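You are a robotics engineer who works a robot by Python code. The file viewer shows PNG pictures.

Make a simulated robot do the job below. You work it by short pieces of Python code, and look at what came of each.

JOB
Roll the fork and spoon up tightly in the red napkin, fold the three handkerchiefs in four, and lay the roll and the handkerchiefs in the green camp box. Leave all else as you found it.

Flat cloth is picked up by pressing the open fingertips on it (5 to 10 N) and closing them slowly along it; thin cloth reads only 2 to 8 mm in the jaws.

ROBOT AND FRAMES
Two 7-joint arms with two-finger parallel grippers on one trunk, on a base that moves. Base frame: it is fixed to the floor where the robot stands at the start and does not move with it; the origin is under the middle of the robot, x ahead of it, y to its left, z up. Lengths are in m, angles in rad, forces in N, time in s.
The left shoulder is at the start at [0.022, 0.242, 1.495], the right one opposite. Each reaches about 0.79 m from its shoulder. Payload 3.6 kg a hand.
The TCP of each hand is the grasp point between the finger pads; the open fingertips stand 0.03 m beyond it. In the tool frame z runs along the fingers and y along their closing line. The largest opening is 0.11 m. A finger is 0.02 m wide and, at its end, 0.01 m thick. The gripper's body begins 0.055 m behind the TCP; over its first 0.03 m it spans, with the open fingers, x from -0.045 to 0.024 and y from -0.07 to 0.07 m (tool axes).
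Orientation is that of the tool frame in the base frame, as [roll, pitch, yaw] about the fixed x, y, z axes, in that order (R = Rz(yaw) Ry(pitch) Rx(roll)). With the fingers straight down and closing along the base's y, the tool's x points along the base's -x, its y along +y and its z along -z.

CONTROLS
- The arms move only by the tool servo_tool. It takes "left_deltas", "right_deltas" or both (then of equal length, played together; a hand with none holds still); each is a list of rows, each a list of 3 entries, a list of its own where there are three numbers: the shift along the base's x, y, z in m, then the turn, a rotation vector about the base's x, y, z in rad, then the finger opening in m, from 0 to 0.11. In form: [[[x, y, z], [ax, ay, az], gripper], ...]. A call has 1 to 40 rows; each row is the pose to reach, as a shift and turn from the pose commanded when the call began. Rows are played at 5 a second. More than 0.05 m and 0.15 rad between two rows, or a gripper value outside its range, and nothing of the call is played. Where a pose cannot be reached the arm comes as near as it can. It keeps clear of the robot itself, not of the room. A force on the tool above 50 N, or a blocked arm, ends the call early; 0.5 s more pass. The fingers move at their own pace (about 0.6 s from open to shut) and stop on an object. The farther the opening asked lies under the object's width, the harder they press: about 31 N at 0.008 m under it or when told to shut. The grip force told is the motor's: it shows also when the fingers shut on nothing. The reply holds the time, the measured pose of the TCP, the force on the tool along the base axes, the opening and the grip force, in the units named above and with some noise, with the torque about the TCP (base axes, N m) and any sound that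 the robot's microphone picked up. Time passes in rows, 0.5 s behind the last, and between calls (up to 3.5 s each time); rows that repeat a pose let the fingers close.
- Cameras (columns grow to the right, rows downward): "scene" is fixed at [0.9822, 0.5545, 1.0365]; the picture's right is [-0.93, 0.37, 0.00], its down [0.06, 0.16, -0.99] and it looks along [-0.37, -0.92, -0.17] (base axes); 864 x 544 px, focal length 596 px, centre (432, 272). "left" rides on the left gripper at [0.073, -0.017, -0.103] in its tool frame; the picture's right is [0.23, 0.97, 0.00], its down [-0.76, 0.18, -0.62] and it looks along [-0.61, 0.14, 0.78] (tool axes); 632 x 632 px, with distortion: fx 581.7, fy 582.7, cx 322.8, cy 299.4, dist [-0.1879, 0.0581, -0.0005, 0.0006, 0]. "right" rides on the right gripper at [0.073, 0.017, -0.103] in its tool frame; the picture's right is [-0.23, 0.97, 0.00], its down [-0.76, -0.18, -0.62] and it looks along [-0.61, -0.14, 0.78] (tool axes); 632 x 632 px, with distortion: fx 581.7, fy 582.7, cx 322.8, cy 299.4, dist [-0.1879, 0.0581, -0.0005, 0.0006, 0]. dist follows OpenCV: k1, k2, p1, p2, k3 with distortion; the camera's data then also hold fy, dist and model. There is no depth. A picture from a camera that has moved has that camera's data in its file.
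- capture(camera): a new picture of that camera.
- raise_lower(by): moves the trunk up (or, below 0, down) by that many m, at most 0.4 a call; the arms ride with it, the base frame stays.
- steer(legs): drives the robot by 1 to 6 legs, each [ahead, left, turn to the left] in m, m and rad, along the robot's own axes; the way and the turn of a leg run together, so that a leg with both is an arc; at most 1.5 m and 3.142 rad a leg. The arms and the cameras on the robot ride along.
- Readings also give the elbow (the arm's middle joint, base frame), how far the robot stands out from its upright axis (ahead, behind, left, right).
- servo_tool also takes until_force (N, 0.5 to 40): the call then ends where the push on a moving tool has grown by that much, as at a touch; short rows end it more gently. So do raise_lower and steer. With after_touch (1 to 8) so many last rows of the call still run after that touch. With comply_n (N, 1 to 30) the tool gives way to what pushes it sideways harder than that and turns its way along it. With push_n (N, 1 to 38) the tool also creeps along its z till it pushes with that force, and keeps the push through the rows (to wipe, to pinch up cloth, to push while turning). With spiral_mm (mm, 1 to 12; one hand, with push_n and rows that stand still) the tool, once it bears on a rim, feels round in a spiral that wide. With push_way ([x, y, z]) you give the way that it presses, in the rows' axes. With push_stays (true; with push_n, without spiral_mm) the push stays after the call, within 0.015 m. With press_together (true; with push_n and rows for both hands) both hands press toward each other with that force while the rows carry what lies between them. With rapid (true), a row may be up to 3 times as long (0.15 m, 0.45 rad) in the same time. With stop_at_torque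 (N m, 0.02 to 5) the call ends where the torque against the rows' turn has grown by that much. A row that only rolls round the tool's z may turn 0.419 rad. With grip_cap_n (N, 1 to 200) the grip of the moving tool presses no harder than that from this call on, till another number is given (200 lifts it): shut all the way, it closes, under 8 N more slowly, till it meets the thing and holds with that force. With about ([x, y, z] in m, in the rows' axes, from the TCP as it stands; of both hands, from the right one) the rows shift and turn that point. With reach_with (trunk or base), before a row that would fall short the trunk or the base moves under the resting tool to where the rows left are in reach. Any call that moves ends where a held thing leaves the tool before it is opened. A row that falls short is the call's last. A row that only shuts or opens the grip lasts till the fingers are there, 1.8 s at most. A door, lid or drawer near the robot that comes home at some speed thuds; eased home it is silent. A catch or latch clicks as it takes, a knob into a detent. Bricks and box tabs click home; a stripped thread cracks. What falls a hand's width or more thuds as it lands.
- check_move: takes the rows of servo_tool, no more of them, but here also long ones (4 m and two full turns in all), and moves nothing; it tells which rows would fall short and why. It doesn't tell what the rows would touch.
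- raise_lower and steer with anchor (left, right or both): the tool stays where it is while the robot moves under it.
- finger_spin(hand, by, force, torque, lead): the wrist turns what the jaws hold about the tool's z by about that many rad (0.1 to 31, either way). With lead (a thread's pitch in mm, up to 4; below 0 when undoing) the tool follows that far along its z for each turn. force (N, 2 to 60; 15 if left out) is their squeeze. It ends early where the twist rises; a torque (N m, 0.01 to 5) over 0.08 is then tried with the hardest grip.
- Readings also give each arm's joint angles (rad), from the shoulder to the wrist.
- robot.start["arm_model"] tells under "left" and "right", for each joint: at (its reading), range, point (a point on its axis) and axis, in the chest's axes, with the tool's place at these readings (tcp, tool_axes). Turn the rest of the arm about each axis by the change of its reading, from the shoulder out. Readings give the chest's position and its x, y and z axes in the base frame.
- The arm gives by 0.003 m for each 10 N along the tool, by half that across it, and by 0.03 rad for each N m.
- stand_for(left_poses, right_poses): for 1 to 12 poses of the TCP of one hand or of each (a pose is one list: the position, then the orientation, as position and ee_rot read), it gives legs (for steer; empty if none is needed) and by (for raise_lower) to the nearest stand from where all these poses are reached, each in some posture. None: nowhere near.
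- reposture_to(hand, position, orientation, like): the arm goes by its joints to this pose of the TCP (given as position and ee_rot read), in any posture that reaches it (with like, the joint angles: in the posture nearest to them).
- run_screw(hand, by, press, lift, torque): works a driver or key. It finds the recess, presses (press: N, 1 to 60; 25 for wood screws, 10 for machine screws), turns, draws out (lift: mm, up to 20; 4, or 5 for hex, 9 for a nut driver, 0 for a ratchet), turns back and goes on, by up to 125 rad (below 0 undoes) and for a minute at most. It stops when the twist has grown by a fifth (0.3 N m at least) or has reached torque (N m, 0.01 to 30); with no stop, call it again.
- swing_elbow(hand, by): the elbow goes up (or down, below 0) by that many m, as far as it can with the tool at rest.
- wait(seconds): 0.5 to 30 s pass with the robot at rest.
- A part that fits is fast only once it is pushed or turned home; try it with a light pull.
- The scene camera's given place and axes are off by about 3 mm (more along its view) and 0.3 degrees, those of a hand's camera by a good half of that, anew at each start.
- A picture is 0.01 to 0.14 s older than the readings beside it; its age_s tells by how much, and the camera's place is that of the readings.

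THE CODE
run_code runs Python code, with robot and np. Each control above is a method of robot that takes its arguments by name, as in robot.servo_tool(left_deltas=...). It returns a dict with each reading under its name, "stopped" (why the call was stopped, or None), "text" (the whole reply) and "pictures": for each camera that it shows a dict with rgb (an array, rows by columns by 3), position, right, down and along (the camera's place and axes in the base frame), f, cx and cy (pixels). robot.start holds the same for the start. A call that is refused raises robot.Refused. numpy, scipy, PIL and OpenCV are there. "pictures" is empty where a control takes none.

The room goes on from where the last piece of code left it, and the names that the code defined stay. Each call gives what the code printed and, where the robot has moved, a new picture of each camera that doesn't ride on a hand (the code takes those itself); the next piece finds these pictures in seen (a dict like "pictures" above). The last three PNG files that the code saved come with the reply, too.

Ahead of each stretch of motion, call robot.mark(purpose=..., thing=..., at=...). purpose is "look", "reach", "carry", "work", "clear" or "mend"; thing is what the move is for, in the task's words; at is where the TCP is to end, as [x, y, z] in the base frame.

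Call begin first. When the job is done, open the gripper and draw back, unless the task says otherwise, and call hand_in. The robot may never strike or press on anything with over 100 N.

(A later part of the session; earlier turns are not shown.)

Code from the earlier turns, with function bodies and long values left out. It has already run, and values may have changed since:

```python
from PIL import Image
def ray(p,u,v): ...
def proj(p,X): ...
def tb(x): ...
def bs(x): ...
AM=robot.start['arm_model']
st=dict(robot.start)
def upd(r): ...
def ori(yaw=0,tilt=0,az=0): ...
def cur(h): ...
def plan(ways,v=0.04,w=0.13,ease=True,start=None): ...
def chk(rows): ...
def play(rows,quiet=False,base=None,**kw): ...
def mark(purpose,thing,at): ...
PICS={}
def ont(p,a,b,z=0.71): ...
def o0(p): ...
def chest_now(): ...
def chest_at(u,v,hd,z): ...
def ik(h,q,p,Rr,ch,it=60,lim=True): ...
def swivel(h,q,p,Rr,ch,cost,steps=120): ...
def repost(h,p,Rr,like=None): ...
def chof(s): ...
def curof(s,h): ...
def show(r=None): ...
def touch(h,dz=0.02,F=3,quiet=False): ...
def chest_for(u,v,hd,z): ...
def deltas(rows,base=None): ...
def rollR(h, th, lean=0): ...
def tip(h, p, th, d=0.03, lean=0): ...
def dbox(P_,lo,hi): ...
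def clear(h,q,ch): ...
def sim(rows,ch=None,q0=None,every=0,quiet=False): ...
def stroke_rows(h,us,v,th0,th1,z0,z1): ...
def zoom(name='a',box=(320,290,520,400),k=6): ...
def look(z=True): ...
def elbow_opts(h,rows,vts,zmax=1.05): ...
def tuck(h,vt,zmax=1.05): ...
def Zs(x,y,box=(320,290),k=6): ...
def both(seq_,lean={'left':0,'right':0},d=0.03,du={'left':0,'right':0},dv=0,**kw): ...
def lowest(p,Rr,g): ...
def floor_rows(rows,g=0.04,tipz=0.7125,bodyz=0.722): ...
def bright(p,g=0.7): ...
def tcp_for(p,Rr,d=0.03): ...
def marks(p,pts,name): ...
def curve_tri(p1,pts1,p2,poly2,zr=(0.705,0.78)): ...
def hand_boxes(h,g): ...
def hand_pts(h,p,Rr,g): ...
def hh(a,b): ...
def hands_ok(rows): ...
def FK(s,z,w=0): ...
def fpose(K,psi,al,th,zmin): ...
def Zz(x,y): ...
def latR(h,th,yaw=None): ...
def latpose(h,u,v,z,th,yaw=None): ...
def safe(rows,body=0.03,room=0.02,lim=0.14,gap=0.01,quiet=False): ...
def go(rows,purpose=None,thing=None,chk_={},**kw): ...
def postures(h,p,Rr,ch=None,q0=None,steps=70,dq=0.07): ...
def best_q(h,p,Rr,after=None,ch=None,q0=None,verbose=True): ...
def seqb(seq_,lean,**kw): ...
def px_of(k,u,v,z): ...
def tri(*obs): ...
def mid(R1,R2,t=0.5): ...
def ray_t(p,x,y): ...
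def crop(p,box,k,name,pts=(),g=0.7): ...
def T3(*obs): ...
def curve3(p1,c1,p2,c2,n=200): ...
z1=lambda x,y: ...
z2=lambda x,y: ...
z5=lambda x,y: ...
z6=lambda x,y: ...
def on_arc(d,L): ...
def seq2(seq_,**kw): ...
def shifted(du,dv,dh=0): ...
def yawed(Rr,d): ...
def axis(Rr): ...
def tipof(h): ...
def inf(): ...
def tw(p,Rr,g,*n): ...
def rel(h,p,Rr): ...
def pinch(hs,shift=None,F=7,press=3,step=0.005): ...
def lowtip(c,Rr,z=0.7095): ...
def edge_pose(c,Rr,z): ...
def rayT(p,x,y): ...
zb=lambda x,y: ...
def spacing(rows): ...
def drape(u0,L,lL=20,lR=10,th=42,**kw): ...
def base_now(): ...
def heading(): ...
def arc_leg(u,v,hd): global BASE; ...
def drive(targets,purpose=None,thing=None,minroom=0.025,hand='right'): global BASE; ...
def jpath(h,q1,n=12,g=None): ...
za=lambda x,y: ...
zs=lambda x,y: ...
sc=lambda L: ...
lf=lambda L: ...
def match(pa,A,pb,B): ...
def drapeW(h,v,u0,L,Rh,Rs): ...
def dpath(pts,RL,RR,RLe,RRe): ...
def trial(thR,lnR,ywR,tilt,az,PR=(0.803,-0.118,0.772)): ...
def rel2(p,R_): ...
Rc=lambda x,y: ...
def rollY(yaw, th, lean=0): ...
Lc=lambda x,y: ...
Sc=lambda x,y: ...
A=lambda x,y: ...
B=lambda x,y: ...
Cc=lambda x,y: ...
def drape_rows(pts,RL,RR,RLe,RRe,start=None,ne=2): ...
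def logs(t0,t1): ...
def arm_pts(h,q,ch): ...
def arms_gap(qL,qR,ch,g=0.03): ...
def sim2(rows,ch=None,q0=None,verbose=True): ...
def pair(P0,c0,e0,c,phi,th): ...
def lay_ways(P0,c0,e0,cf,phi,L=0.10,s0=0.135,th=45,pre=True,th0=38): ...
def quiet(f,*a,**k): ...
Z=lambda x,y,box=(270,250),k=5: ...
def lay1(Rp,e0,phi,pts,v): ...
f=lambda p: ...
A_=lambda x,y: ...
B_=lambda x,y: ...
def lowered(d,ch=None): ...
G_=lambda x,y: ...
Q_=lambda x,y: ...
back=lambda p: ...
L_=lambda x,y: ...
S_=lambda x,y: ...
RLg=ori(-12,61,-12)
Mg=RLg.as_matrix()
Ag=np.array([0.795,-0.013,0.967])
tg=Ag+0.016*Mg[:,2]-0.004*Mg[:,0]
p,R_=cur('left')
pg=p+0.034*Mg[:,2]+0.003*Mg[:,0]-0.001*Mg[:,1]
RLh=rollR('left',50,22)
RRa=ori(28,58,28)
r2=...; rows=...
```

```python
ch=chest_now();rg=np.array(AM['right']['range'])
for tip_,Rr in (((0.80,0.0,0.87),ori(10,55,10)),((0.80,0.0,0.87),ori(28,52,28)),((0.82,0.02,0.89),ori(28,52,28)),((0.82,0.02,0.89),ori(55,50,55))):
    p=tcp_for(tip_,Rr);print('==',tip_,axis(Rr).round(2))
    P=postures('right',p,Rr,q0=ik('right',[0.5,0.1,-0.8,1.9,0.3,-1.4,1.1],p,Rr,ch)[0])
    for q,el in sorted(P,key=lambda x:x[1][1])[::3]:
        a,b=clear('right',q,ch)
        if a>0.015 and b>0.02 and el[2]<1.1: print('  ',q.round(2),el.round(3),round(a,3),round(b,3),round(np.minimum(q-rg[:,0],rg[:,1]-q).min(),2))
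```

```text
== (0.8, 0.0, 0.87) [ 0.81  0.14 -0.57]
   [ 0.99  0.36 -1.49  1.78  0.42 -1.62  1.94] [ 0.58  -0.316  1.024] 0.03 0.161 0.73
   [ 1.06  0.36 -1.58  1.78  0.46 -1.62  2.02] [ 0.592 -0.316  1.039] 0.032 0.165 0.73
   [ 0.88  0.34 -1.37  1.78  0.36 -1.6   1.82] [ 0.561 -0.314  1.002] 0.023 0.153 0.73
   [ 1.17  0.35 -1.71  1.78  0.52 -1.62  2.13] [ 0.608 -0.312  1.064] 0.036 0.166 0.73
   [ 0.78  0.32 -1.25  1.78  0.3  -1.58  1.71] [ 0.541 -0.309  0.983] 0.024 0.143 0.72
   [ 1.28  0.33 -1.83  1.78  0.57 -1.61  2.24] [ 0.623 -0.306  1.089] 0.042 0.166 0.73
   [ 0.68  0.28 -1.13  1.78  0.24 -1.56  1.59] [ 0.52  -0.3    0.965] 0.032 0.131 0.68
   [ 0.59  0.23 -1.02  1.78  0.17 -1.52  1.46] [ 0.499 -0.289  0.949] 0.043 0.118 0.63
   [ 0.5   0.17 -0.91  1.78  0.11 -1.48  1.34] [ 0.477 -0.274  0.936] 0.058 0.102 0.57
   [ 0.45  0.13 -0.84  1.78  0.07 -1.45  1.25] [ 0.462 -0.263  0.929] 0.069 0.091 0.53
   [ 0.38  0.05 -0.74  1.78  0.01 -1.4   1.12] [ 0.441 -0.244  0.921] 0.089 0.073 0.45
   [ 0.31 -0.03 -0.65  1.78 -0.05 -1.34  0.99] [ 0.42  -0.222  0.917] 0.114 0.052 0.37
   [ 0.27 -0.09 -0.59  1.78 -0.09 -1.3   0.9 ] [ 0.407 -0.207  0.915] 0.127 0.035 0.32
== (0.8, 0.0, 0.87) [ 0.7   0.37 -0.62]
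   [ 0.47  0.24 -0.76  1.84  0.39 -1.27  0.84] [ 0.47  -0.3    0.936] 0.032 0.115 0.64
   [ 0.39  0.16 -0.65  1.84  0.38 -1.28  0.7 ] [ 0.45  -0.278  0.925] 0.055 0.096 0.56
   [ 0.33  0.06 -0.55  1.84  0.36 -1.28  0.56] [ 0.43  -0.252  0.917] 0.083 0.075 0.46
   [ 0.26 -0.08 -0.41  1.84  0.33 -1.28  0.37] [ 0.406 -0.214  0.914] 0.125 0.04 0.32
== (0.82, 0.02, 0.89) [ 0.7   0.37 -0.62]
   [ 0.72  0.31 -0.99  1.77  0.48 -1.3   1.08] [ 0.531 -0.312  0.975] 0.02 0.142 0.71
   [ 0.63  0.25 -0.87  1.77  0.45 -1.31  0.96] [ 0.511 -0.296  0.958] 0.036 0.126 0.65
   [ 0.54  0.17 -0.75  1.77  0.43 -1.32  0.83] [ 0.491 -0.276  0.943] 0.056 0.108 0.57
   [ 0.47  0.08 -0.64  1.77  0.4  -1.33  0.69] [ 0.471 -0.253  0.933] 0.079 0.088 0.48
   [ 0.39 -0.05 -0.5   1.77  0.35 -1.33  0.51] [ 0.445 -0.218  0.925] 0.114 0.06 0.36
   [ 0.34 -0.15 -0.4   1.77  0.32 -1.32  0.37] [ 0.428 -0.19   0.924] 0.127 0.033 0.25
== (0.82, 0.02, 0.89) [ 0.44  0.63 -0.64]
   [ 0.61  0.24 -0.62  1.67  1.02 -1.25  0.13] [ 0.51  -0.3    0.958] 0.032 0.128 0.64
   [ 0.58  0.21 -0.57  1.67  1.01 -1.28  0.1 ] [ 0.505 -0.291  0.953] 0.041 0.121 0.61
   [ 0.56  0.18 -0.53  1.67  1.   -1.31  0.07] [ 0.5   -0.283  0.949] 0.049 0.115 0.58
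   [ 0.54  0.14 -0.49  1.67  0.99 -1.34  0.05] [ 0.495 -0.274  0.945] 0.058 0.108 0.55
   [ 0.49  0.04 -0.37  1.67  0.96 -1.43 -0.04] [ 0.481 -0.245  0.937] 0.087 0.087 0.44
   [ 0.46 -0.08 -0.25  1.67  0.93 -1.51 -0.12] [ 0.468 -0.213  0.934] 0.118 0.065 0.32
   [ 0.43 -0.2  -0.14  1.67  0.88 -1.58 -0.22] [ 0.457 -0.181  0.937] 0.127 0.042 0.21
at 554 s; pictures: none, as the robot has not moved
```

```python
show()
ch=chest_now();P=postures('right',*cur('right'))
low=min(P,key=lambda x:x[1][2]);print('lowest',low[0].round(2),low[1].round(3))
RRa=ori(14,54,14)
for qs in (np.array(st['right_joint angles']),low[0]):
    WL=[tw((0.82,0.05,0.985),mid(cur('left')[1],RLh,0.45),0,4),tw((0.86,0.08,1.075),RLh,0,5)]
    WR=[tw((0.855,-0.045,1.085),rollY(-25,48,8),0,4),tw((0.85,-0.04,1.005),rollY(5,48,8),0,5)]
    rows=plan({'left':WL,'right':WR},w=0.15);q0={'right':qs};q1=sim(rows,q0=q0);sim2(rows,q0=q0);hands_ok(rows);print(spacing(rows));s1={h:rows[h][-1][:2] for h in rows}
    WL2=[tw((0.86,0.08,1.08),RLh,0,2),tw((0.86,0.08,1.12),RLh,0,3),tw((0.86,0.08,1.12),RLh,0,3)]
    WR2=[tw((0.848,-0.041,1.005),rollY(5,48,8),0.025,2),tw((0.805,-0.05,0.99),rollY(8,48,8),0.03,3),tw((0.765,-0.02,0.915),RRa,0.032,3)]
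    r2=plan({'left':WL2,'right':WR2},start=s1);sim(r2,q0=q1);sim2(r2,q0=q1);hands_ok(r2);print()
```

```text
l [ 0.7775 -0.0113  0.9772] z [ 0.86 -0.18 -0.48] x [-0.47  0.1  -0.88] w 0.0015 g 31.4 F [0.3 0.1 0.3] elb [0.449 0.226 0.943] q [ 0.56  0.03 -0.86  1.87  0.18 -1.48  1.07]
r [ 0.8225 -0.0453  1.1192] z [ 0.76  0.17 -0.63] x [-0.42  0.87 -0.26] w 0.0015 g 30.9 F [ 0.5  0.7 -0.3] elb [ 0.579 -0.233  1.015] q [ 0.91  0.04 -0.54  1.97  0.9  -2.27  2.52]
t 553.5 base [ 0.258 -0.02 ] 5.0 chest [ 0.301 -0.017  1.22 ] cx [ 0.989  0.087 -0.12 ]
lowest [ 0.78 -0.25 -0.31  1.97  0.59 -2.24  2.14] [ 0.538 -0.152  0.997]
left q [ 1.28  0.55 -1.08  1.84  1.15 -1.32 -0.28] err 0.0000 elbow [0.547 0.389 1.118] room 0.088 body 0.101 limit 0.52
right q [ 0.99  0.34 -0.95  1.89  0.87 -1.9   1.56] err 0.0000 elbow [ 0.589 -0.317  1.036] room 0.031 body 0.126 limit 0.48
arms gap 0.049 (row 4)
hands gap 0.041 (row 8), lowest body z 0.929, room 0.190
[0.148, 0.148, 0.148, 0.146, 0.142, 0.136, 0.128, 0.121, 0.118, 0.124, 0.139]
left q [ 1.37  0.54 -1.05  1.84  1.26 -1.41 -0.26] err 0.0001 elbow [0.557 0.388 1.144] room 0.271 body 0.201 limit 0.67
right q [ 0.76  0.42 -1.19  2.05  0.45 -1.74  1.66] err 0.0001 elbow [ 0.535 -0.341  0.987] room -0.009 body 0.134 limit 0.41
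arms gap 0.089 (row 0)
hands gap 0.055 (row 0), lowest body z 0.903, room 0.249

left q [ 1.28  0.55 -1.08  1.84  1.15 -1.32 -0.28] err 0.0000 elbow [0.547 0.389 1.118] room 0.088 body 0.101 limit 0.52
right q [ 0.81  0.19 -0.71  1.89  0.74 -1.96  1.35] err 0.0000 elbow [ 0.559 -0.276  0.993] room 0.059 body 0.070 limit 0.19
arms gap 0.049 (row 4)
hands gap 0.041 (row 8), lowest body z 0.929, room 0.190
[0.148, 0.148, 0.148, 0.146, 0.142, 0.136, 0.128, 0.121, 0.118, 0.124, 0.139]
left q [ 1.37  0.54 -1.05  1.84  1.26 -1.41 -0.26] err 0.0001 elbow [0.557 0.388 1.144] room 0.271 body 0.201 limit 0.67
right q [ 0.57  0.32 -0.98  2.05  0.35 -1.7   1.43] err 0.0001 elbow [ 0.493 -0.319  0.951] room 0.013 body 0.128 limit 0.41
arms gap 0.089 (row 0)
hands gap 0.055 (row 0), lowest body z 0.903, room 0.249
at 554 s; pictures: none, as the robot has not moved
```

```python
mark('work','green handkerchief: hang it from the left hand',cur('right')[0])
r=upd(robot.swing_elbow(hand='right',by=-0.016));show(r)
WL=[tw((0.82,0.05,0.985),mid(cur('left')[1],RLh,0.45),0,4),tw((0.86,0.08,1.08),RLh,0,5)]
WR=[tw((0.855,-0.045,1.085),rollY(-25,48,8),0,4),tw((0.85,-0.035,1.005),rollY(5,48,8),0,5)]
rows=plan({'left':WL,'right':WR},w=0.15);print(spacing(rows))
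if sim2(rows)>0.03: r=go(rows,'work','green handkerchief: hang it from the left hand',chk_={'room':0.04})
```

```text
l [ 0.7785 -0.0118  0.9777] z [ 0.86 -0.18 -0.48] x [-0.47  0.1  -0.88] w 0.0015 g 30.8 F [0.1 0.4 0.5] elb [0.451 0.225 0.942] q [ 0.56  0.03 -0.86  1.87  0.18 -1.48  1.07]
r [ 0.8227 -0.0456  1.1194] z [ 0.76  0.17 -0.63] x [-0.42  0.87 -0.26] w 0.0015 g 31.0 F [ 0.4  0.9 -0.3] elb [ 0.563 -0.198  1.003] q [ 0.85 -0.08 -0.44  1.97  0.79 -2.28  2.38]
t 554.7 base [ 0.258 -0.02 ] 5.0 chest [ 0.301 -0.017  1.219] cx [ 0.989  0.087 -0.121]
[0.147, 0.148, 0.148, 0.146, 0.142, 0.136, 0.127, 0.119, 0.116, 0.121, 0.138]
arms gap 0.049 (row 4)
left q [ 1.28  0.55 -1.07  1.85  1.16 -1.34 -0.28] err 0.0000 elbow [0.548 0.389 1.119] room 0.087 body 0.101 limit 0.51
right q [ 0.93  0.28 -0.86  1.88  0.82 -1.93  1.5 ] err 0.0000 elbow [ 0.58  -0.299  1.018] room 0.045 body 0.103 limit 0.36
hands gap 0.039 (row 8), lowest body z 0.929, room 0.190
  >> left joints allow a turn about the tool's z of: [3.84, -3.84]
  >> right joints allow a turn about the tool's z of: [1.92, -5.411]
l [0.8377 0.0921 1.0976] z [ 0.71 -0.38 -0.6 ] x [ 0.29  0.93 -0.24] w 0.0015 g 30.6 F [0.2 0.1 0.3] elb [0.547 0.388 1.117] q [ 1.27  0.55 -1.05  1.85  1.16 -1.35 -0.28]
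r [ 0.8285 -0.0388  1.0244] z [ 0.74  0.14 -0.66] x [-0.66 -0.08 -0.75] w 0.0015 g 30.9 F [0.4 0.8 0. ] elb [ 0.578 -0.298  1.016] q [ 0.92  0.27 -0.85  1.88  0.82 -1.93  1.49]
t 557.5 base [ 0.258 -0.02 ] 5.1 chest [ 0.301 -0.017  1.22 ] cx [ 0.989  0.087 -0.12 ]
at 558 s; pictures: scene
```

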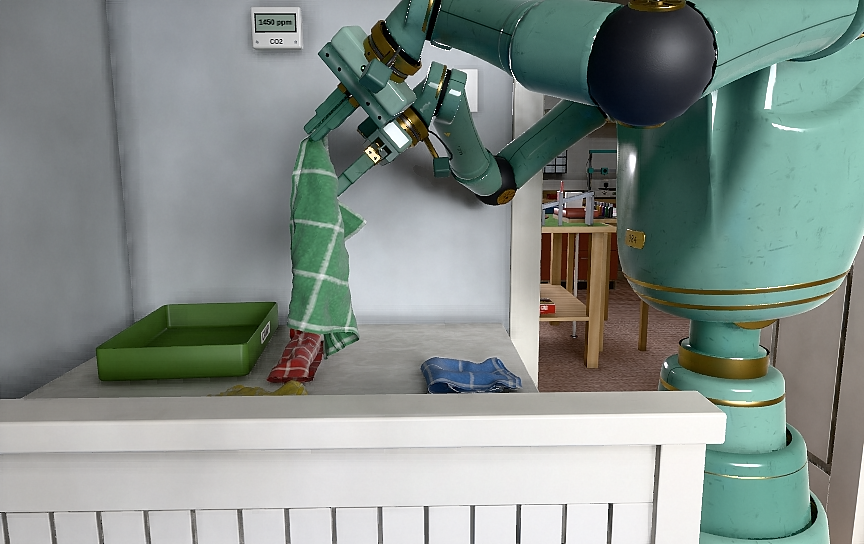

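```python
ch=chest_now();P=postures('right',*cur('right'));low=min(P,key=lambda x:x[1][2]);ez=tb(st['right_elbow'])[2];print('lowest',low[0].round(2),low[1].round(3),np.round(clear('right',low[0],ch),3))
r=upd(robot.swing_elbow(hand='right',by=float(low[1][2]-ez)));show(r)
Rr0=cur('right')[1]
WL2=[tw((0.86,0.08,1.085),RLh,0,2),tw((0.855,0.08,1.12),RLh,0,3),tw((0.85,0.08,1.12),RLh,0,3)]
WR2=[tw((0.848,-0.037,1.005),Rr0,0.025,2),tw((0.80,-0.05,0.99),rollY(8,48,8),0.03,3),tw((0.755,-0.025,0.915),RRa,0.032,3)]
r2=plan({'left':WL2,'right':WR2})
if sim2(r2)>0.03: r=go(r2,'clear','green handkerchief: let go of the hem',chk_={'room':0.03})
```

```text
lowest [ 0.6  -0.19 -0.37  1.88  0.39 -1.91  0.88] [ 0.499 -0.173  0.96 ] [0.127 0.056]
l [0.8376 0.0917 1.0977] z [ 0.71 -0.38 -0.6 ] x [ 0.29  0.93 -0.25] w 0.0015 g 30.7 F [0.2 0.4 0.1] elb [0.547 0.388 1.116] q [ 1.27  0.55 -1.05  1.85  1.16 -1.35 -0.28]
r [ 0.828  -0.0386  1.0249] z [ 0.74  0.14 -0.66] x [-0.66 -0.08 -0.75] w 0.0015 g 31.1 F [ 0.5  0.7 -0.2] elb [ 0.517 -0.205  0.963] q [ 0.65 -0.07 -0.47  1.88  0.5  -1.95  1.04]
t 561.1 base [ 0.258 -0.02 ] 5.0 chest [ 0.301 -0.016  1.22 ] cx [ 0.989  0.087 -0.12 ]
arms gap 0.085 (row 0)
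left q [ 1.35  0.55 -1.03  1.88  1.26 -1.44 -0.23] err 0.0002 elbow [0.554 0.39  1.139] room 0.269 body 0.200 limit 0.63
right q [ 0.32  0.16 -0.74  2.1   0.21 -1.63  1.1 ] err 0.0001 elbow [ 0.428 -0.277  0.917] room 0.059 body 0.073 limit 0.33
hands gap 0.052 (row 0), lowest body z 0.903, room 0.253
  >> left joints allow a turn about the tool's z of: [2.967, -3.84]
  >> right joints allow a turn about the tool's z of: [0.698, -5.934]
l [0.8294 0.0915 1.138 ] z [ 0.71 -0.37 -0.6 ] x [ 0.28  0.93 -0.24] w 0.0015 g 31.5 F [-0.2  0.3  0.4] elb [0.554 0.39  1.14 ] q [ 1.36  0.55 -1.03  1.88  1.27 -1.45 -0.22]
r [ 0.7308 -0.0309  0.9317] z [ 0.79  0.19 -0.59] x [-0.57 -0.15 -0.81] w 0.0318 g 0.1 F [ 0.7  0.8 -0.1] elb [ 0.427 -0.277  0.917] q [ 0.32  0.15 -0.75  2.09  0.2  -1.63  1.1 ]
t 563.2 base [ 0.258 -0.02 ] 5.1 chest [ 0.301 -0.017  1.219] cx [ 0.989  0.087 -0.12 ]
at 563 s; pictures: scene
```

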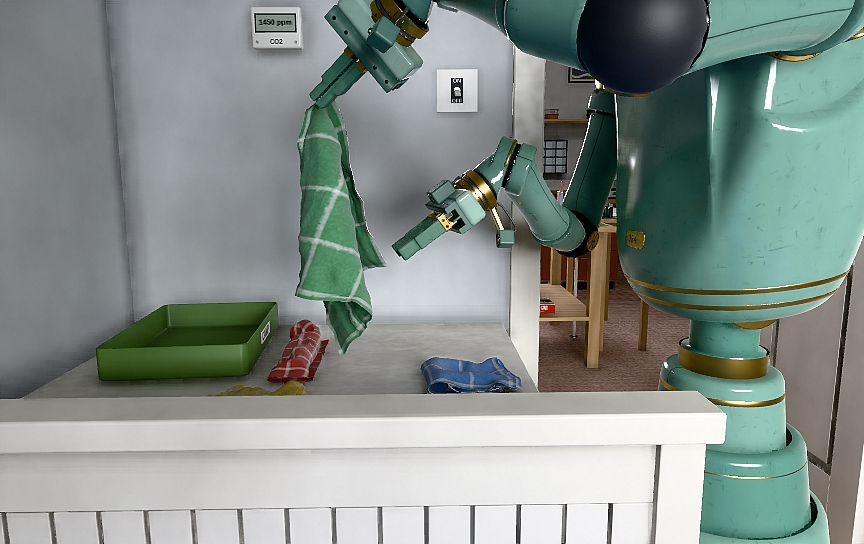

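```python
look();zoom('a',(280,90,450,365),4)
PICS['g9l']=PICS['l'];PICS['g9r']=PICS['r'];PICS['g9s']=PICS['sz']
```

```text
at 568 s; pictures: l.png, r.png, a.png
```

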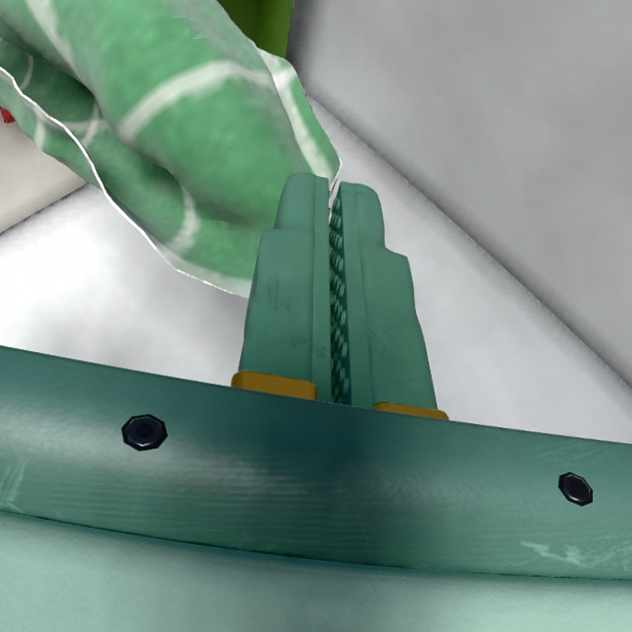

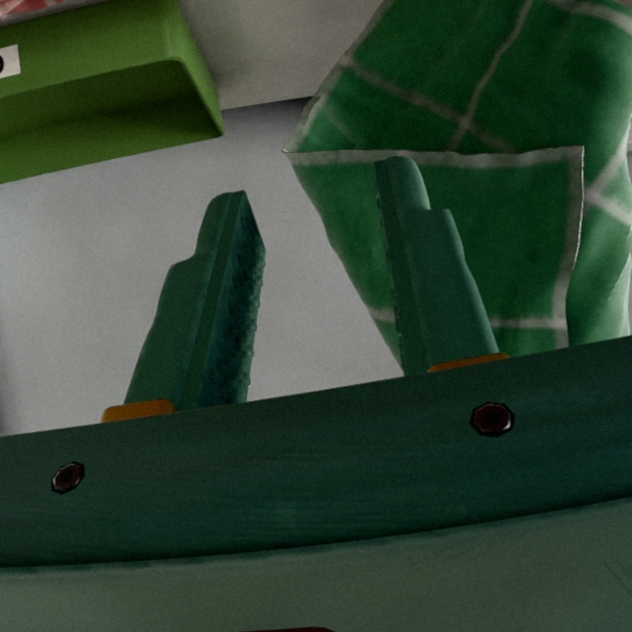

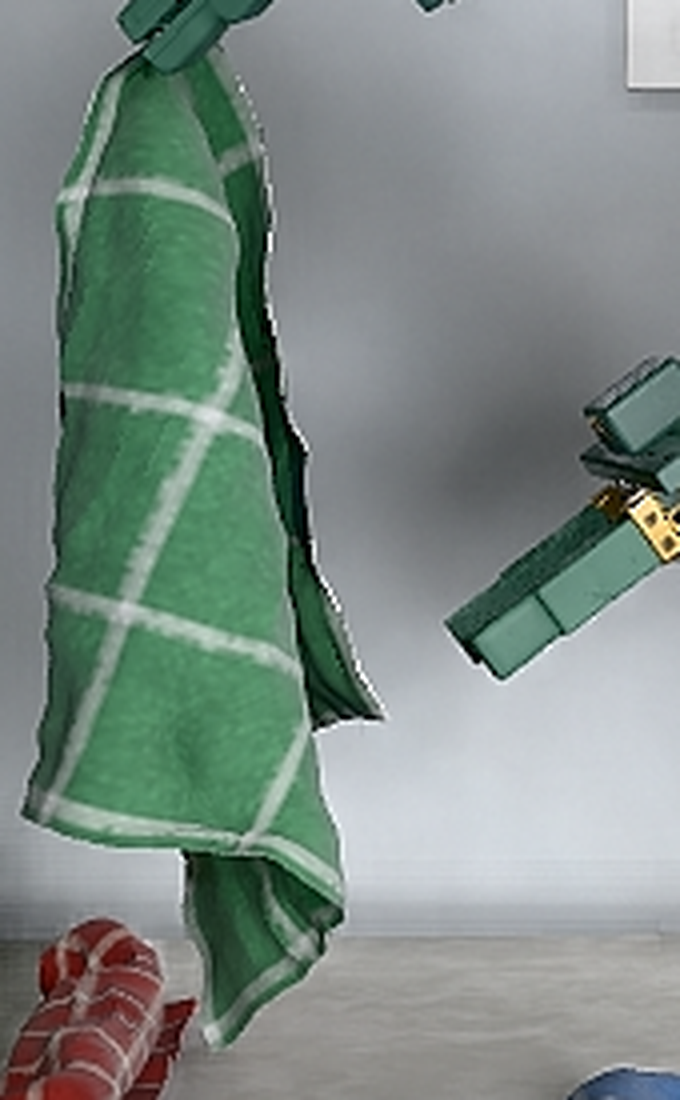

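```python
S_=lambda x,y:('g9s',280+x/4-0.5,90+y/4-0.5)
print('C',T3(S_(385,718),('g9r',583,147)))
print('top stripe',T3(S_(300,545),('g9r',568,325)))
for x in (315,335,350): print(x,[T3(S_(x,720),('g9r',a,151)) for a in (500,400,285)])
o,d=ray(PICS['g9r'],285,151);o=tb(o);d=tb(d);C=T3(S_(385,718),('g9r',583,147))[0]
for t in (0.18,0.2,0.22,0.24,0.26): X=o+t*d;print(t,X.round(3),np.linalg.norm(X-C).round(3),(proj(PICS['g9s'],bs(X)[None])[0]-[280,90])*4)
crop('g9r',(250,0,632,380),2.6,'b',g=0.5);
```

```text
C (array([0.7842, 0.0687, 0.9044]), [0.0001, 0.0001])
top stripe (array([0.8112, 0.0667, 0.965 ]), [0.0022, 0.0022])
315 [(array([0.8088, 0.0503, 0.8995]), [0.0017, 0.0017]), (array([0.8124, 0.0133, 0.8935]), [0.0016, 0.0016]), (array([ 0.8167, -0.0279,  0.8863]), [0.0019, 0.0019])]
335 [(array([0.8024, 0.047 , 0.8998]), [0.0009, 0.0009]), (array([0.8057, 0.0112, 0.894 ]), [0.0008, 0.0008]), (array([ 0.8096, -0.0288,  0.8871]), [0.001, 0.001])]
350 [(array([0.7975, 0.044 , 0.9   ]), [0.0003, 0.0003]), (array([0.8006, 0.009 , 0.8944]), [0.0002, 0.0002]), (array([ 0.8043, -0.0299,  0.8876]), [0.0004, 0.0004])]
0.18 [ 0.781 -0.032  0.893] 0.101 [409.41701628 703.99620388]
0.2 [ 0.8   -0.03   0.888] 0.101 [358.03462405 716.72523754]
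0.22 [ 0.82  -0.028  0.884] 0.105 [306.51034132 729.48942194]
0.24 [ 0.839 -0.027  0.879] 0.113 [254.84357954 742.28890287]
0.26 [ 0.858 -0.025  0.875] 0.123 [203.03374691 755.12382696]
at 568 s; pictures: b.png
```

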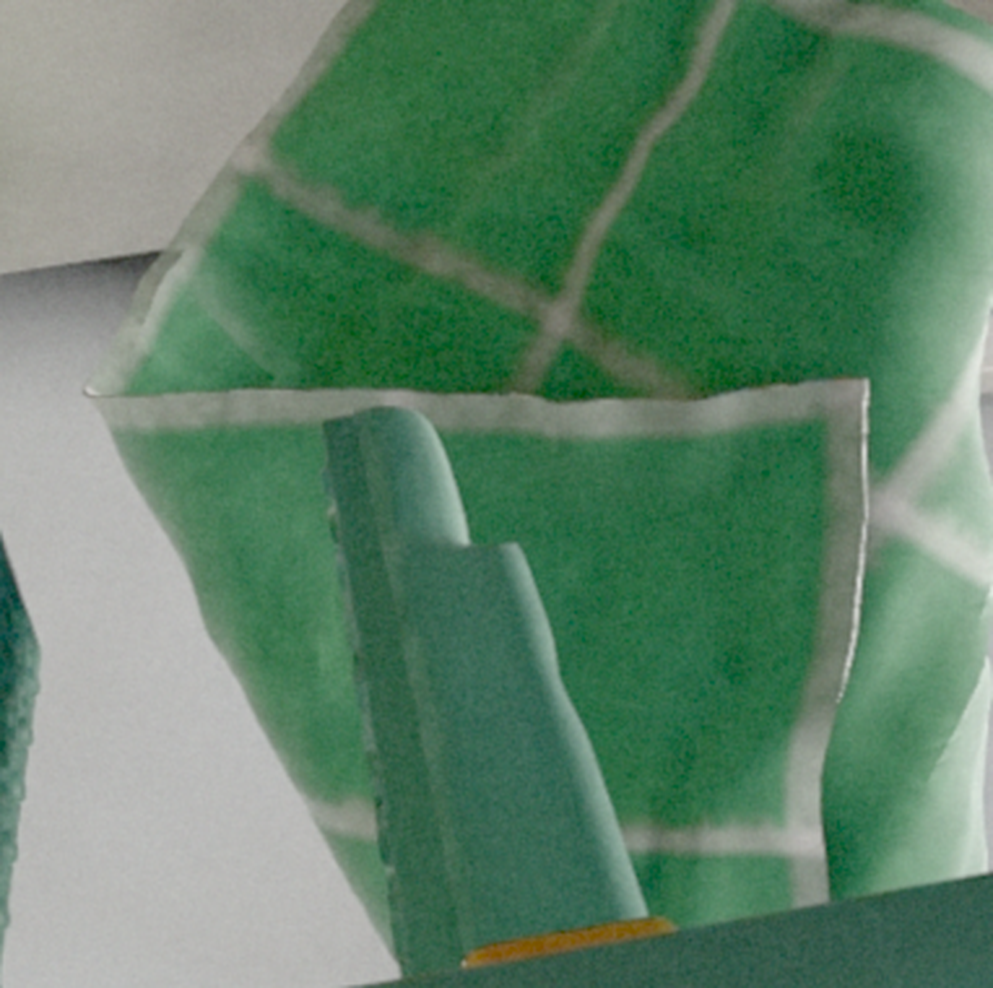

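```python
for ln,dy,tip_ in ((-10,12,(0.865,0.06,1.12)),(-15,10,(0.87,0.07,1.12)),(-5,20,(0.87,0.06,1.12))):
    Rl=yawed(rollR('left',52,ln),dy);M=Rl.as_matrix();b=(M[:,2]-M[:,0])/2**.5
    rows=plan({'left':[tw(tip_,Rl,0,7)]},w=0.14);print(ln,dy,'exit',b.round(2),round(np.degrees(np.arctan2(b[1],b[0]))));safe(rows);sim2(rows)
```

```text
-10 12 exit [ 0.75 -0.43 -0.5 ] -30
left q [ 1.58  0.09 -1.31  1.53  1.38 -2.37  0.67] err 0.0000 elbow [0.61  0.252 1.188] room 0.295 body 0.142 limit 0.49
hands gap 0.124 (row 6), lowest body z 1.111, room 0.335
arms gap 0.123 (row 6)
-15 10 exit [ 0.76 -0.37 -0.53] -26
left q [ 1.59  0.07 -1.33  1.48  1.39 -2.41  0.67] err 0.0000 elbow [0.611 0.248 1.191] room 0.296 body 0.140 limit 0.45
hands gap 0.127 (row 6), lowest body z 1.109, room 0.335
arms gap 0.127 (row 6)
-5 20 exit [ 0.79 -0.4  -0.47] -27
left q [ 1.57  0.06 -1.3   1.48  1.37 -2.38  0.74] err 0.0000 elbow [0.61  0.245 1.187] room 0.295 body 0.139 limit 0.46
hands gap 0.129 (row 4), lowest body z 1.111, room 0.335
arms gap 0.129 (row 6)
at 568 s; pictures: none, as the robot has not moved
```

```python
RLh2=yawed(rollR('left',52,-15),12)
r=go(plan({'left':[tw((0.87,0.06,1.12),RLh2,0,7)]},w=0.14),'work','green handkerchief: turn the hanging corner to the right hand')
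```

```text
left q [ 1.59  0.02 -1.34  1.43  1.41 -2.44  0.72] err 0.0000 elbow [0.611 0.232 1.193] room 0.296 body 0.132 limit 0.42
hands gap 0.126 (row 5), lowest body z 1.109, room 0.331
  >> left joints allow a turn about the tool's z of: [3.665, -3.142]
l [0.8494 0.0476 1.1379] z [ 0.69  0.41 -0.59] x [-0.4   0.9   0.16] w 0.0015 g 31.0 F [-0.   0.1  0.6] elb [0.611 0.233 1.192] q [ 1.59  0.03 -1.33  1.43  1.4  -2.44  0.71]
r [ 0.7313 -0.0309  0.9322] z [ 0.79  0.19 -0.59] x [-0.57 -0.15 -0.81] w 0.0318 g 0.1 F [0.8 0.8 0.1] elb [ 0.428 -0.277  0.917] q [ 0.32  0.15 -0.74  2.09  0.2  -1.64  1.1 ]
t 569.5 base [ 0.258 -0.02 ] 5.1 chest [ 0.301 -0.017  1.219] cx [ 0.989  0.087 -0.12 ]
at 570 s; pictures: scene
```

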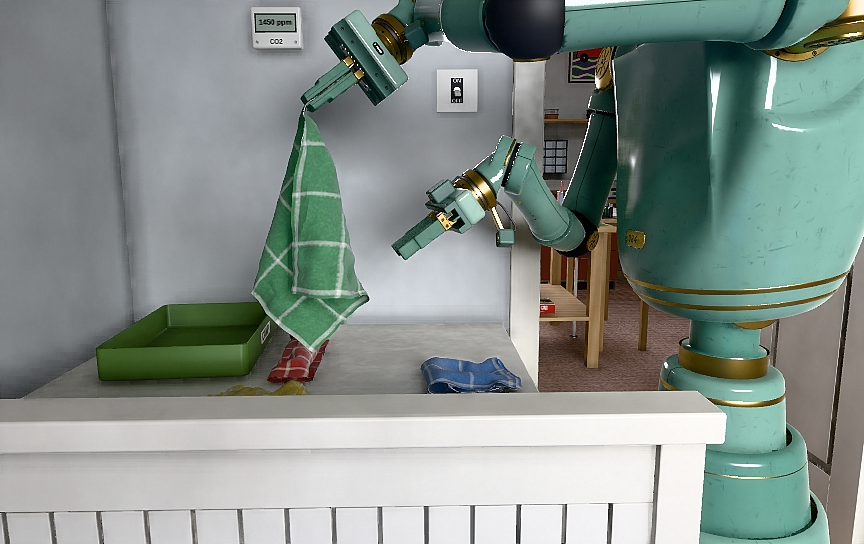

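```python
look();zoom('a',(260,90,450,365),4)
PICS['g9l']=PICS['l'];PICS['g9r']=PICS['r'];PICS['g9s']=PICS['sz']
```

```text
at 571 s; pictures: l.png, r.png, a.png
```

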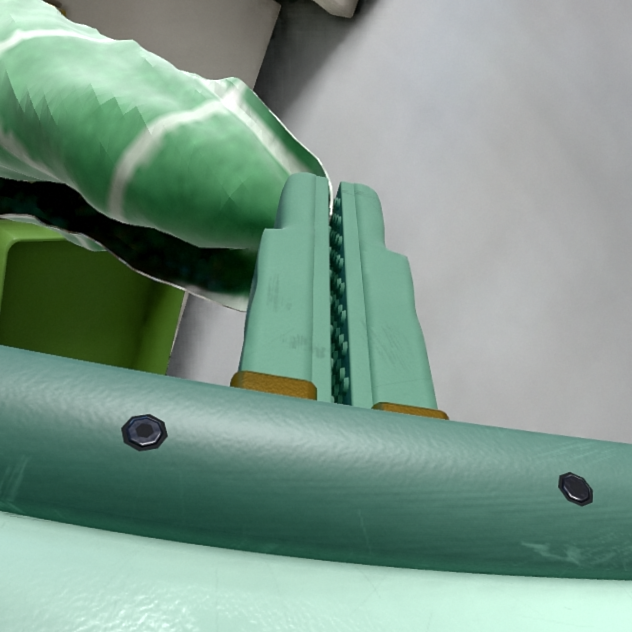

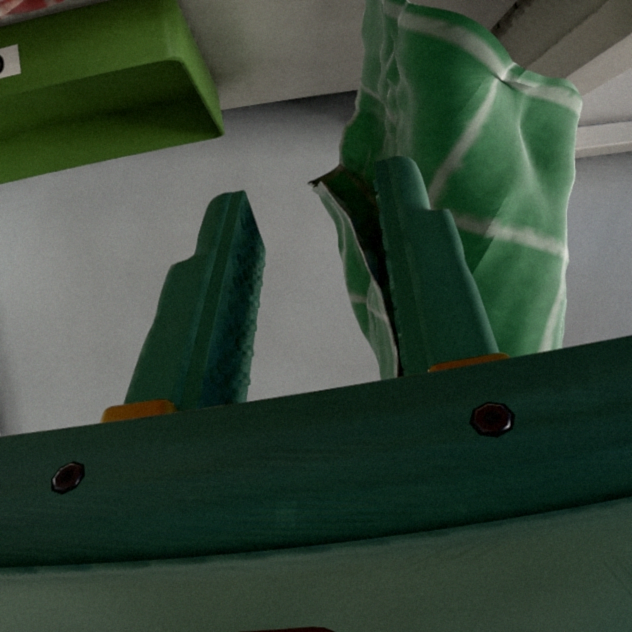

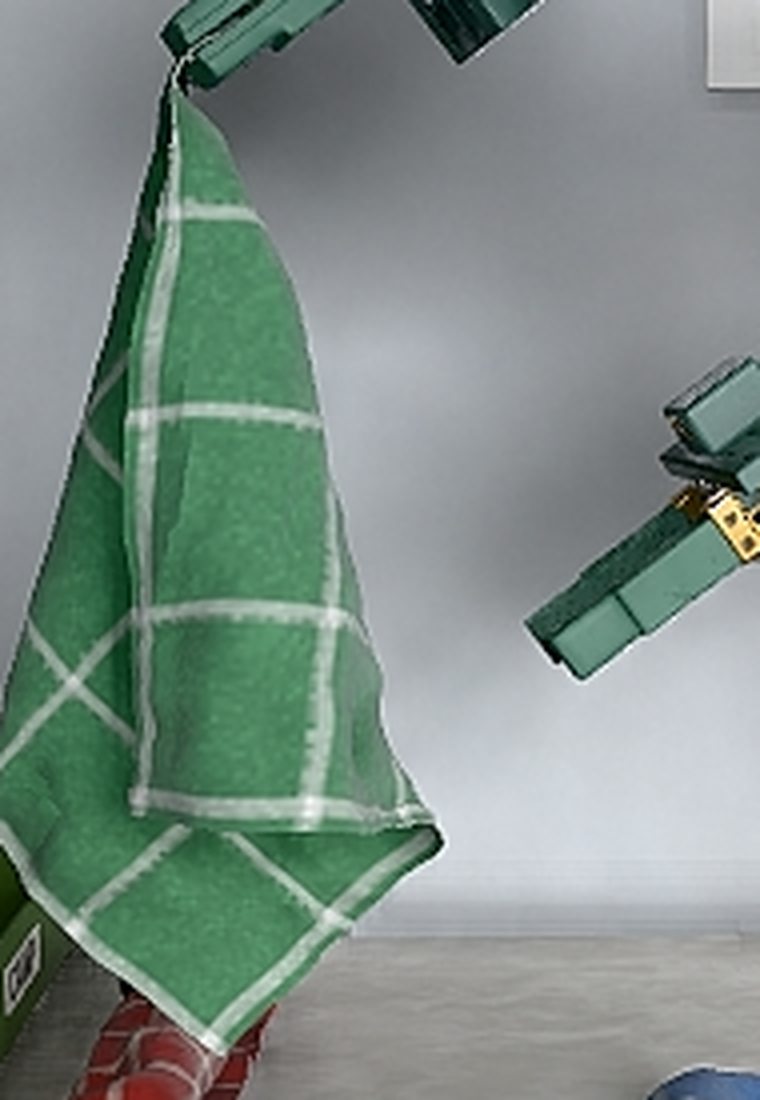

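```python
look(False);PICS['g9r']=PICS['r'];a=crop('r',(260,110,440,390),3,None,g=0.5)
o,d=ray(PICS['r'],310,182);o=tb(o);d=tb(d)
for t in (0.18,0.2,0.22,0.24,0.26): X=o+t*d;print(t,X.round(3),np.linalg.norm(X-tipof('left')).round(3))
rows=plan({'right':[tw((0.775,-0.008,0.90),ori(12,58,12),0.034,3)]});sim2(rows)
r=go(rows,'reach','green handkerchief: the second corner')
look(False);PICS['g10r']=PICS['r'];b=crop('r',(200,60,420,340),3,None,g=0.5)
Image.fromarray(np.hstack([a,b])).save('a.png')
```

```text
0.18 [ 0.782 -0.026  0.903] 0.249
0.2 [ 0.802 -0.023  0.9  ] 0.245
0.22 [ 0.821 -0.021  0.897] 0.243
0.24 [ 0.841 -0.019  0.893] 0.242
0.26 [ 0.861 -0.017  0.89 ] 0.243
arms gap 0.128 (row 0)
right q [ 0.36  0.14 -0.8   1.96  0.04 -1.48  1.17] err 0.0000 elbow [ 0.437 -0.271  0.919] room 0.060 body 0.088 limit 0.46
hands gap 0.128 (row 0), lowest body z 0.877, room 0.224
  >> right joints allow a turn about the tool's z of: [0.698, -5.934]
l [0.8498 0.0473 1.1375] z [ 0.69  0.41 -0.59] x [-0.4   0.9   0.16] w 0.0015 g 30.8 F [0.3 0.2 0.2] elb [0.611 0.233 1.192] q [ 1.59  0.02 -1.33  1.43  1.4  -2.44  0.71]
r [ 0.7503 -0.0132  0.9156] z [ 0.83  0.18 -0.53] x [-0.52 -0.11 -0.85] w 0.0348 g 0.1 F [ 0.4  0.9 -0.2] elb [ 0.436 -0.27   0.919] q [ 0.36  0.14 -0.8   1.96  0.04 -1.48  1.16]
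t 573.4 base [ 0.258 -0.02 ] 5.0 chest [ 0.301 -0.017  1.219] cx [ 0.989  0.087 -0.12 ]
at 574 s; pictures: scene, l.png, r.png, a.png
```

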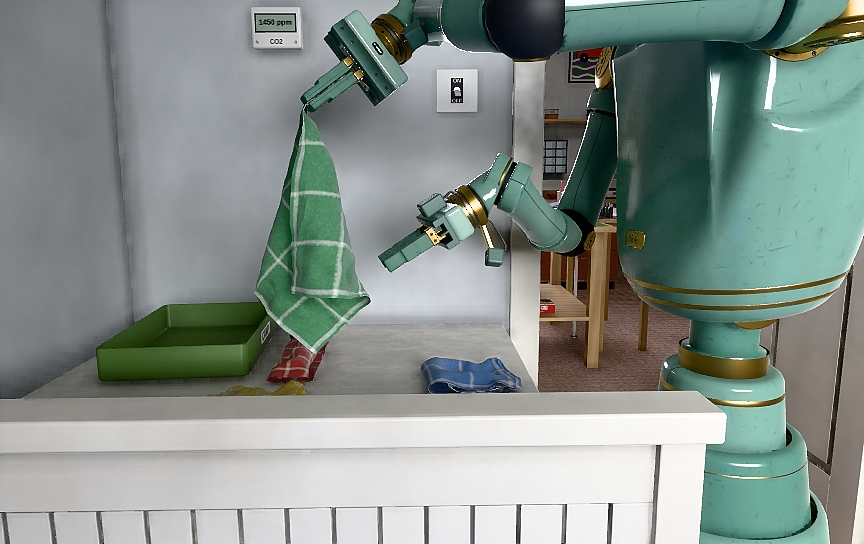

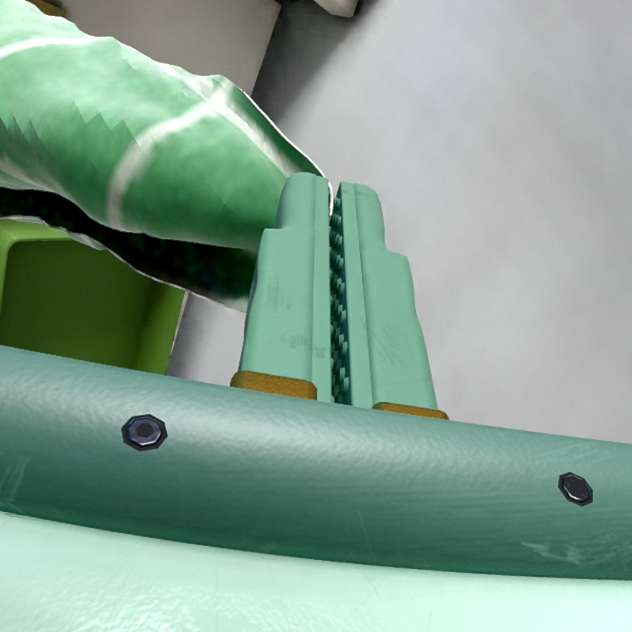

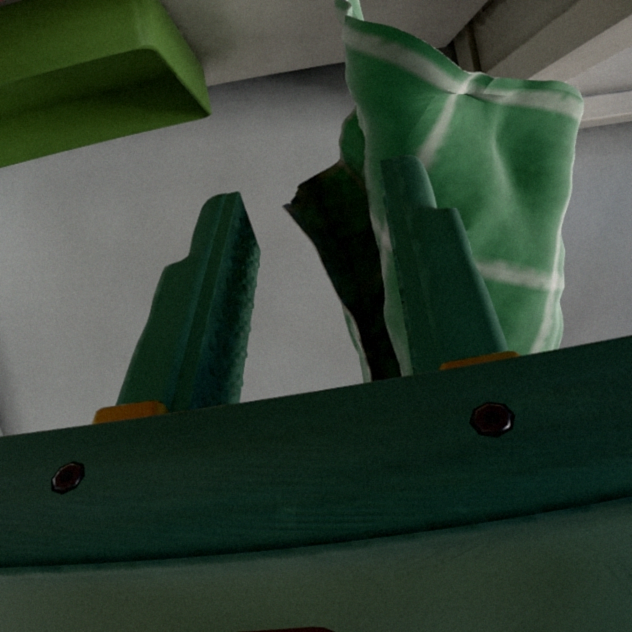

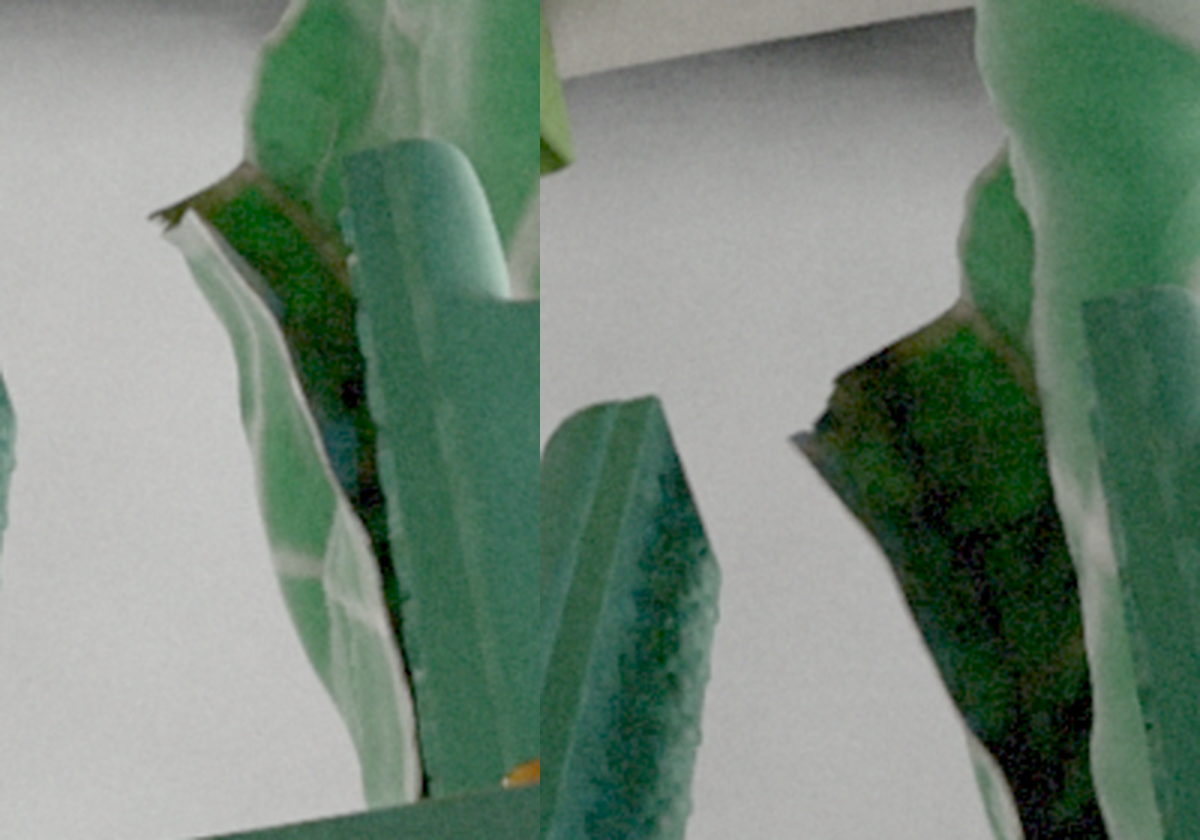

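```python
a_=lambda x,y:('g9r',260+x/3-.5,110+y/3-.5);b_=lambda x,y:('g10r',200+(x-540)/3-.5,60+y/3-.5)
print('C',T3(a_(193,210),b_(788,438)))
print('kink',T3(a_(247,162),b_(963,300)))
print('hem stripe',T3(a_(375,560),b_(985,755)),T3(a_(345,505),b_(965,720)),T3(a_(272,315),b_(880,545)))
print('side',T3(a_(150,217),b_(836,380)))
print(tb(PICS['g9r']['position']),tb(PICS['g10r']['position']))
look(False);PICS['g11r']=PICS['r'];crop('r',(200,60,420,340),3,'a',g=0.45);
```

```text
C (array([ 0.8366, -0.0156,  0.8933]), [0.002, 0.002])
kink (array([1.2091, 0.0613, 0.8234]), [0.0085, 0.0085])
hem stripe (array([0.8738, 0.0063, 0.9429]), [0.0045, 0.0045]) (array([ 0.8352, -0.0021,  0.9332]), [0.0031, 0.0031]) (array([ 0.8337, -0.0078,  0.9087]), [0.0019, 0.0019])
side (array([1.0057e+00, 4.0000e-04, 8.6730e-01]), [0.0032, 0.0032])
[ 0.606 -0.046  0.934] [ 0.625 -0.025  0.908]
at 574 s; pictures: l.png, r.png, a.png
```

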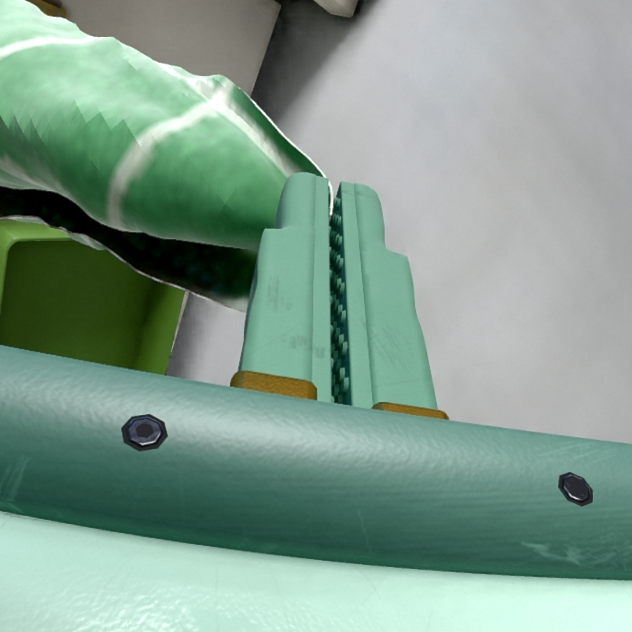

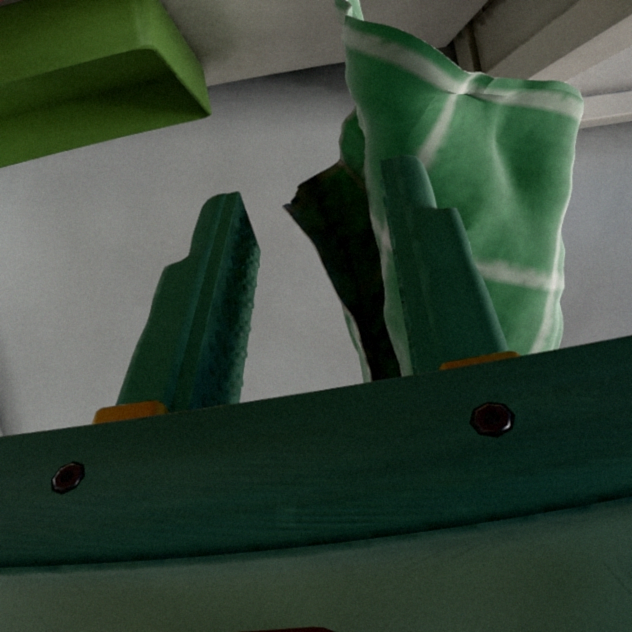

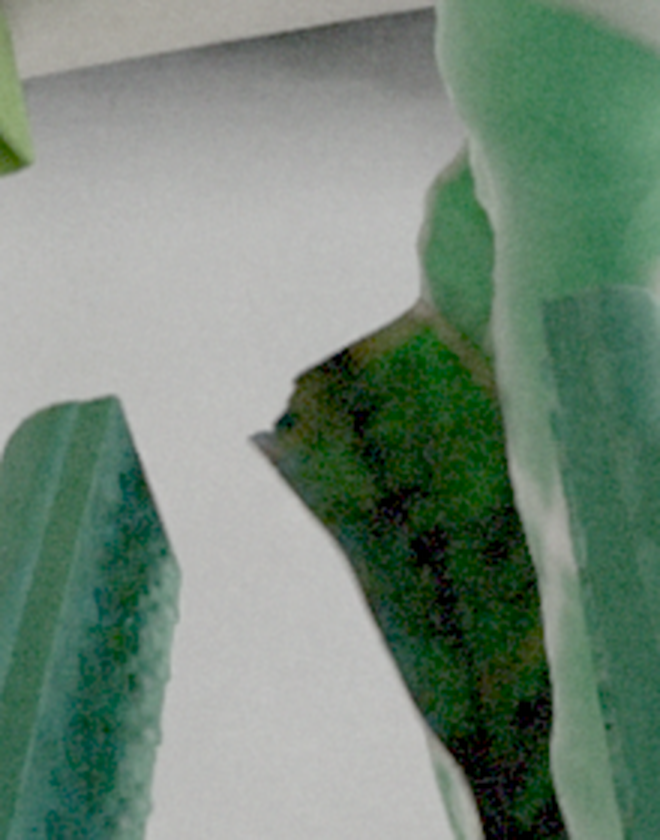

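```python
PICS['g11l']=PICS['l'];crop('l',(0,150,280,340),4,'a',g=0.7);crop('r',(270,170,410,390),5,'b',g=0.5)
c_=lambda x,y:(200+x/3-.5,60+y/3-.5)
hemL=[(0,213),(40,217),(75,232),(100,246),(130,263),(175,285),(215,302),(248,312)]
for c in curve3(PICS['g11r'],[c_(*p) for p in [(255,437),(300,495),(345,550),(385,640),(425,720),(470,790)]],PICS['g11l'],hemL): print(c)
o,d=ray(PICS['g11r'],*c_(255,437));o=tb(o);d=tb(d)
for t in (0.18,0.2,0.22,0.24): X=o+t*d;print(t,X.round(3),proj(PICS['g11l'],bs(X)[None])[0].round(),np.linalg.norm(X-tipof('left')).round(3))
```

```text
(array([ 0.9325, -0.0129,  0.886 ]), 0.0002, np.float64(0.42))
(array([ 0.9138, -0.0088,  0.8986]), 0.0007, np.float64(0.0))
(array([ 0.9071, -0.0048,  0.9091]), 0.0018, np.float64(0.0))
(array([ 0.8982, -0.0015,  0.9241]), 0.0013, np.float64(0.0))
(array([0.891 , 0.0016, 0.9368]), 0.001, np.float64(0.0))
(array([0.8847, 0.0051, 0.948 ]), 0.0015, np.float64(0.0))
0.18 [ 0.804 -0.018  0.895] [-238.  208.] 0.247
0.2 [ 0.824 -0.017  0.894] [-183.  210.] 0.243
0.22 [ 0.844 -0.016  0.892] [-137.  211.] 0.241
0.24 [ 0.864 -0.016  0.891] [-96. 212.] 0.241
at 574 s; pictures: a.png, b.png
```

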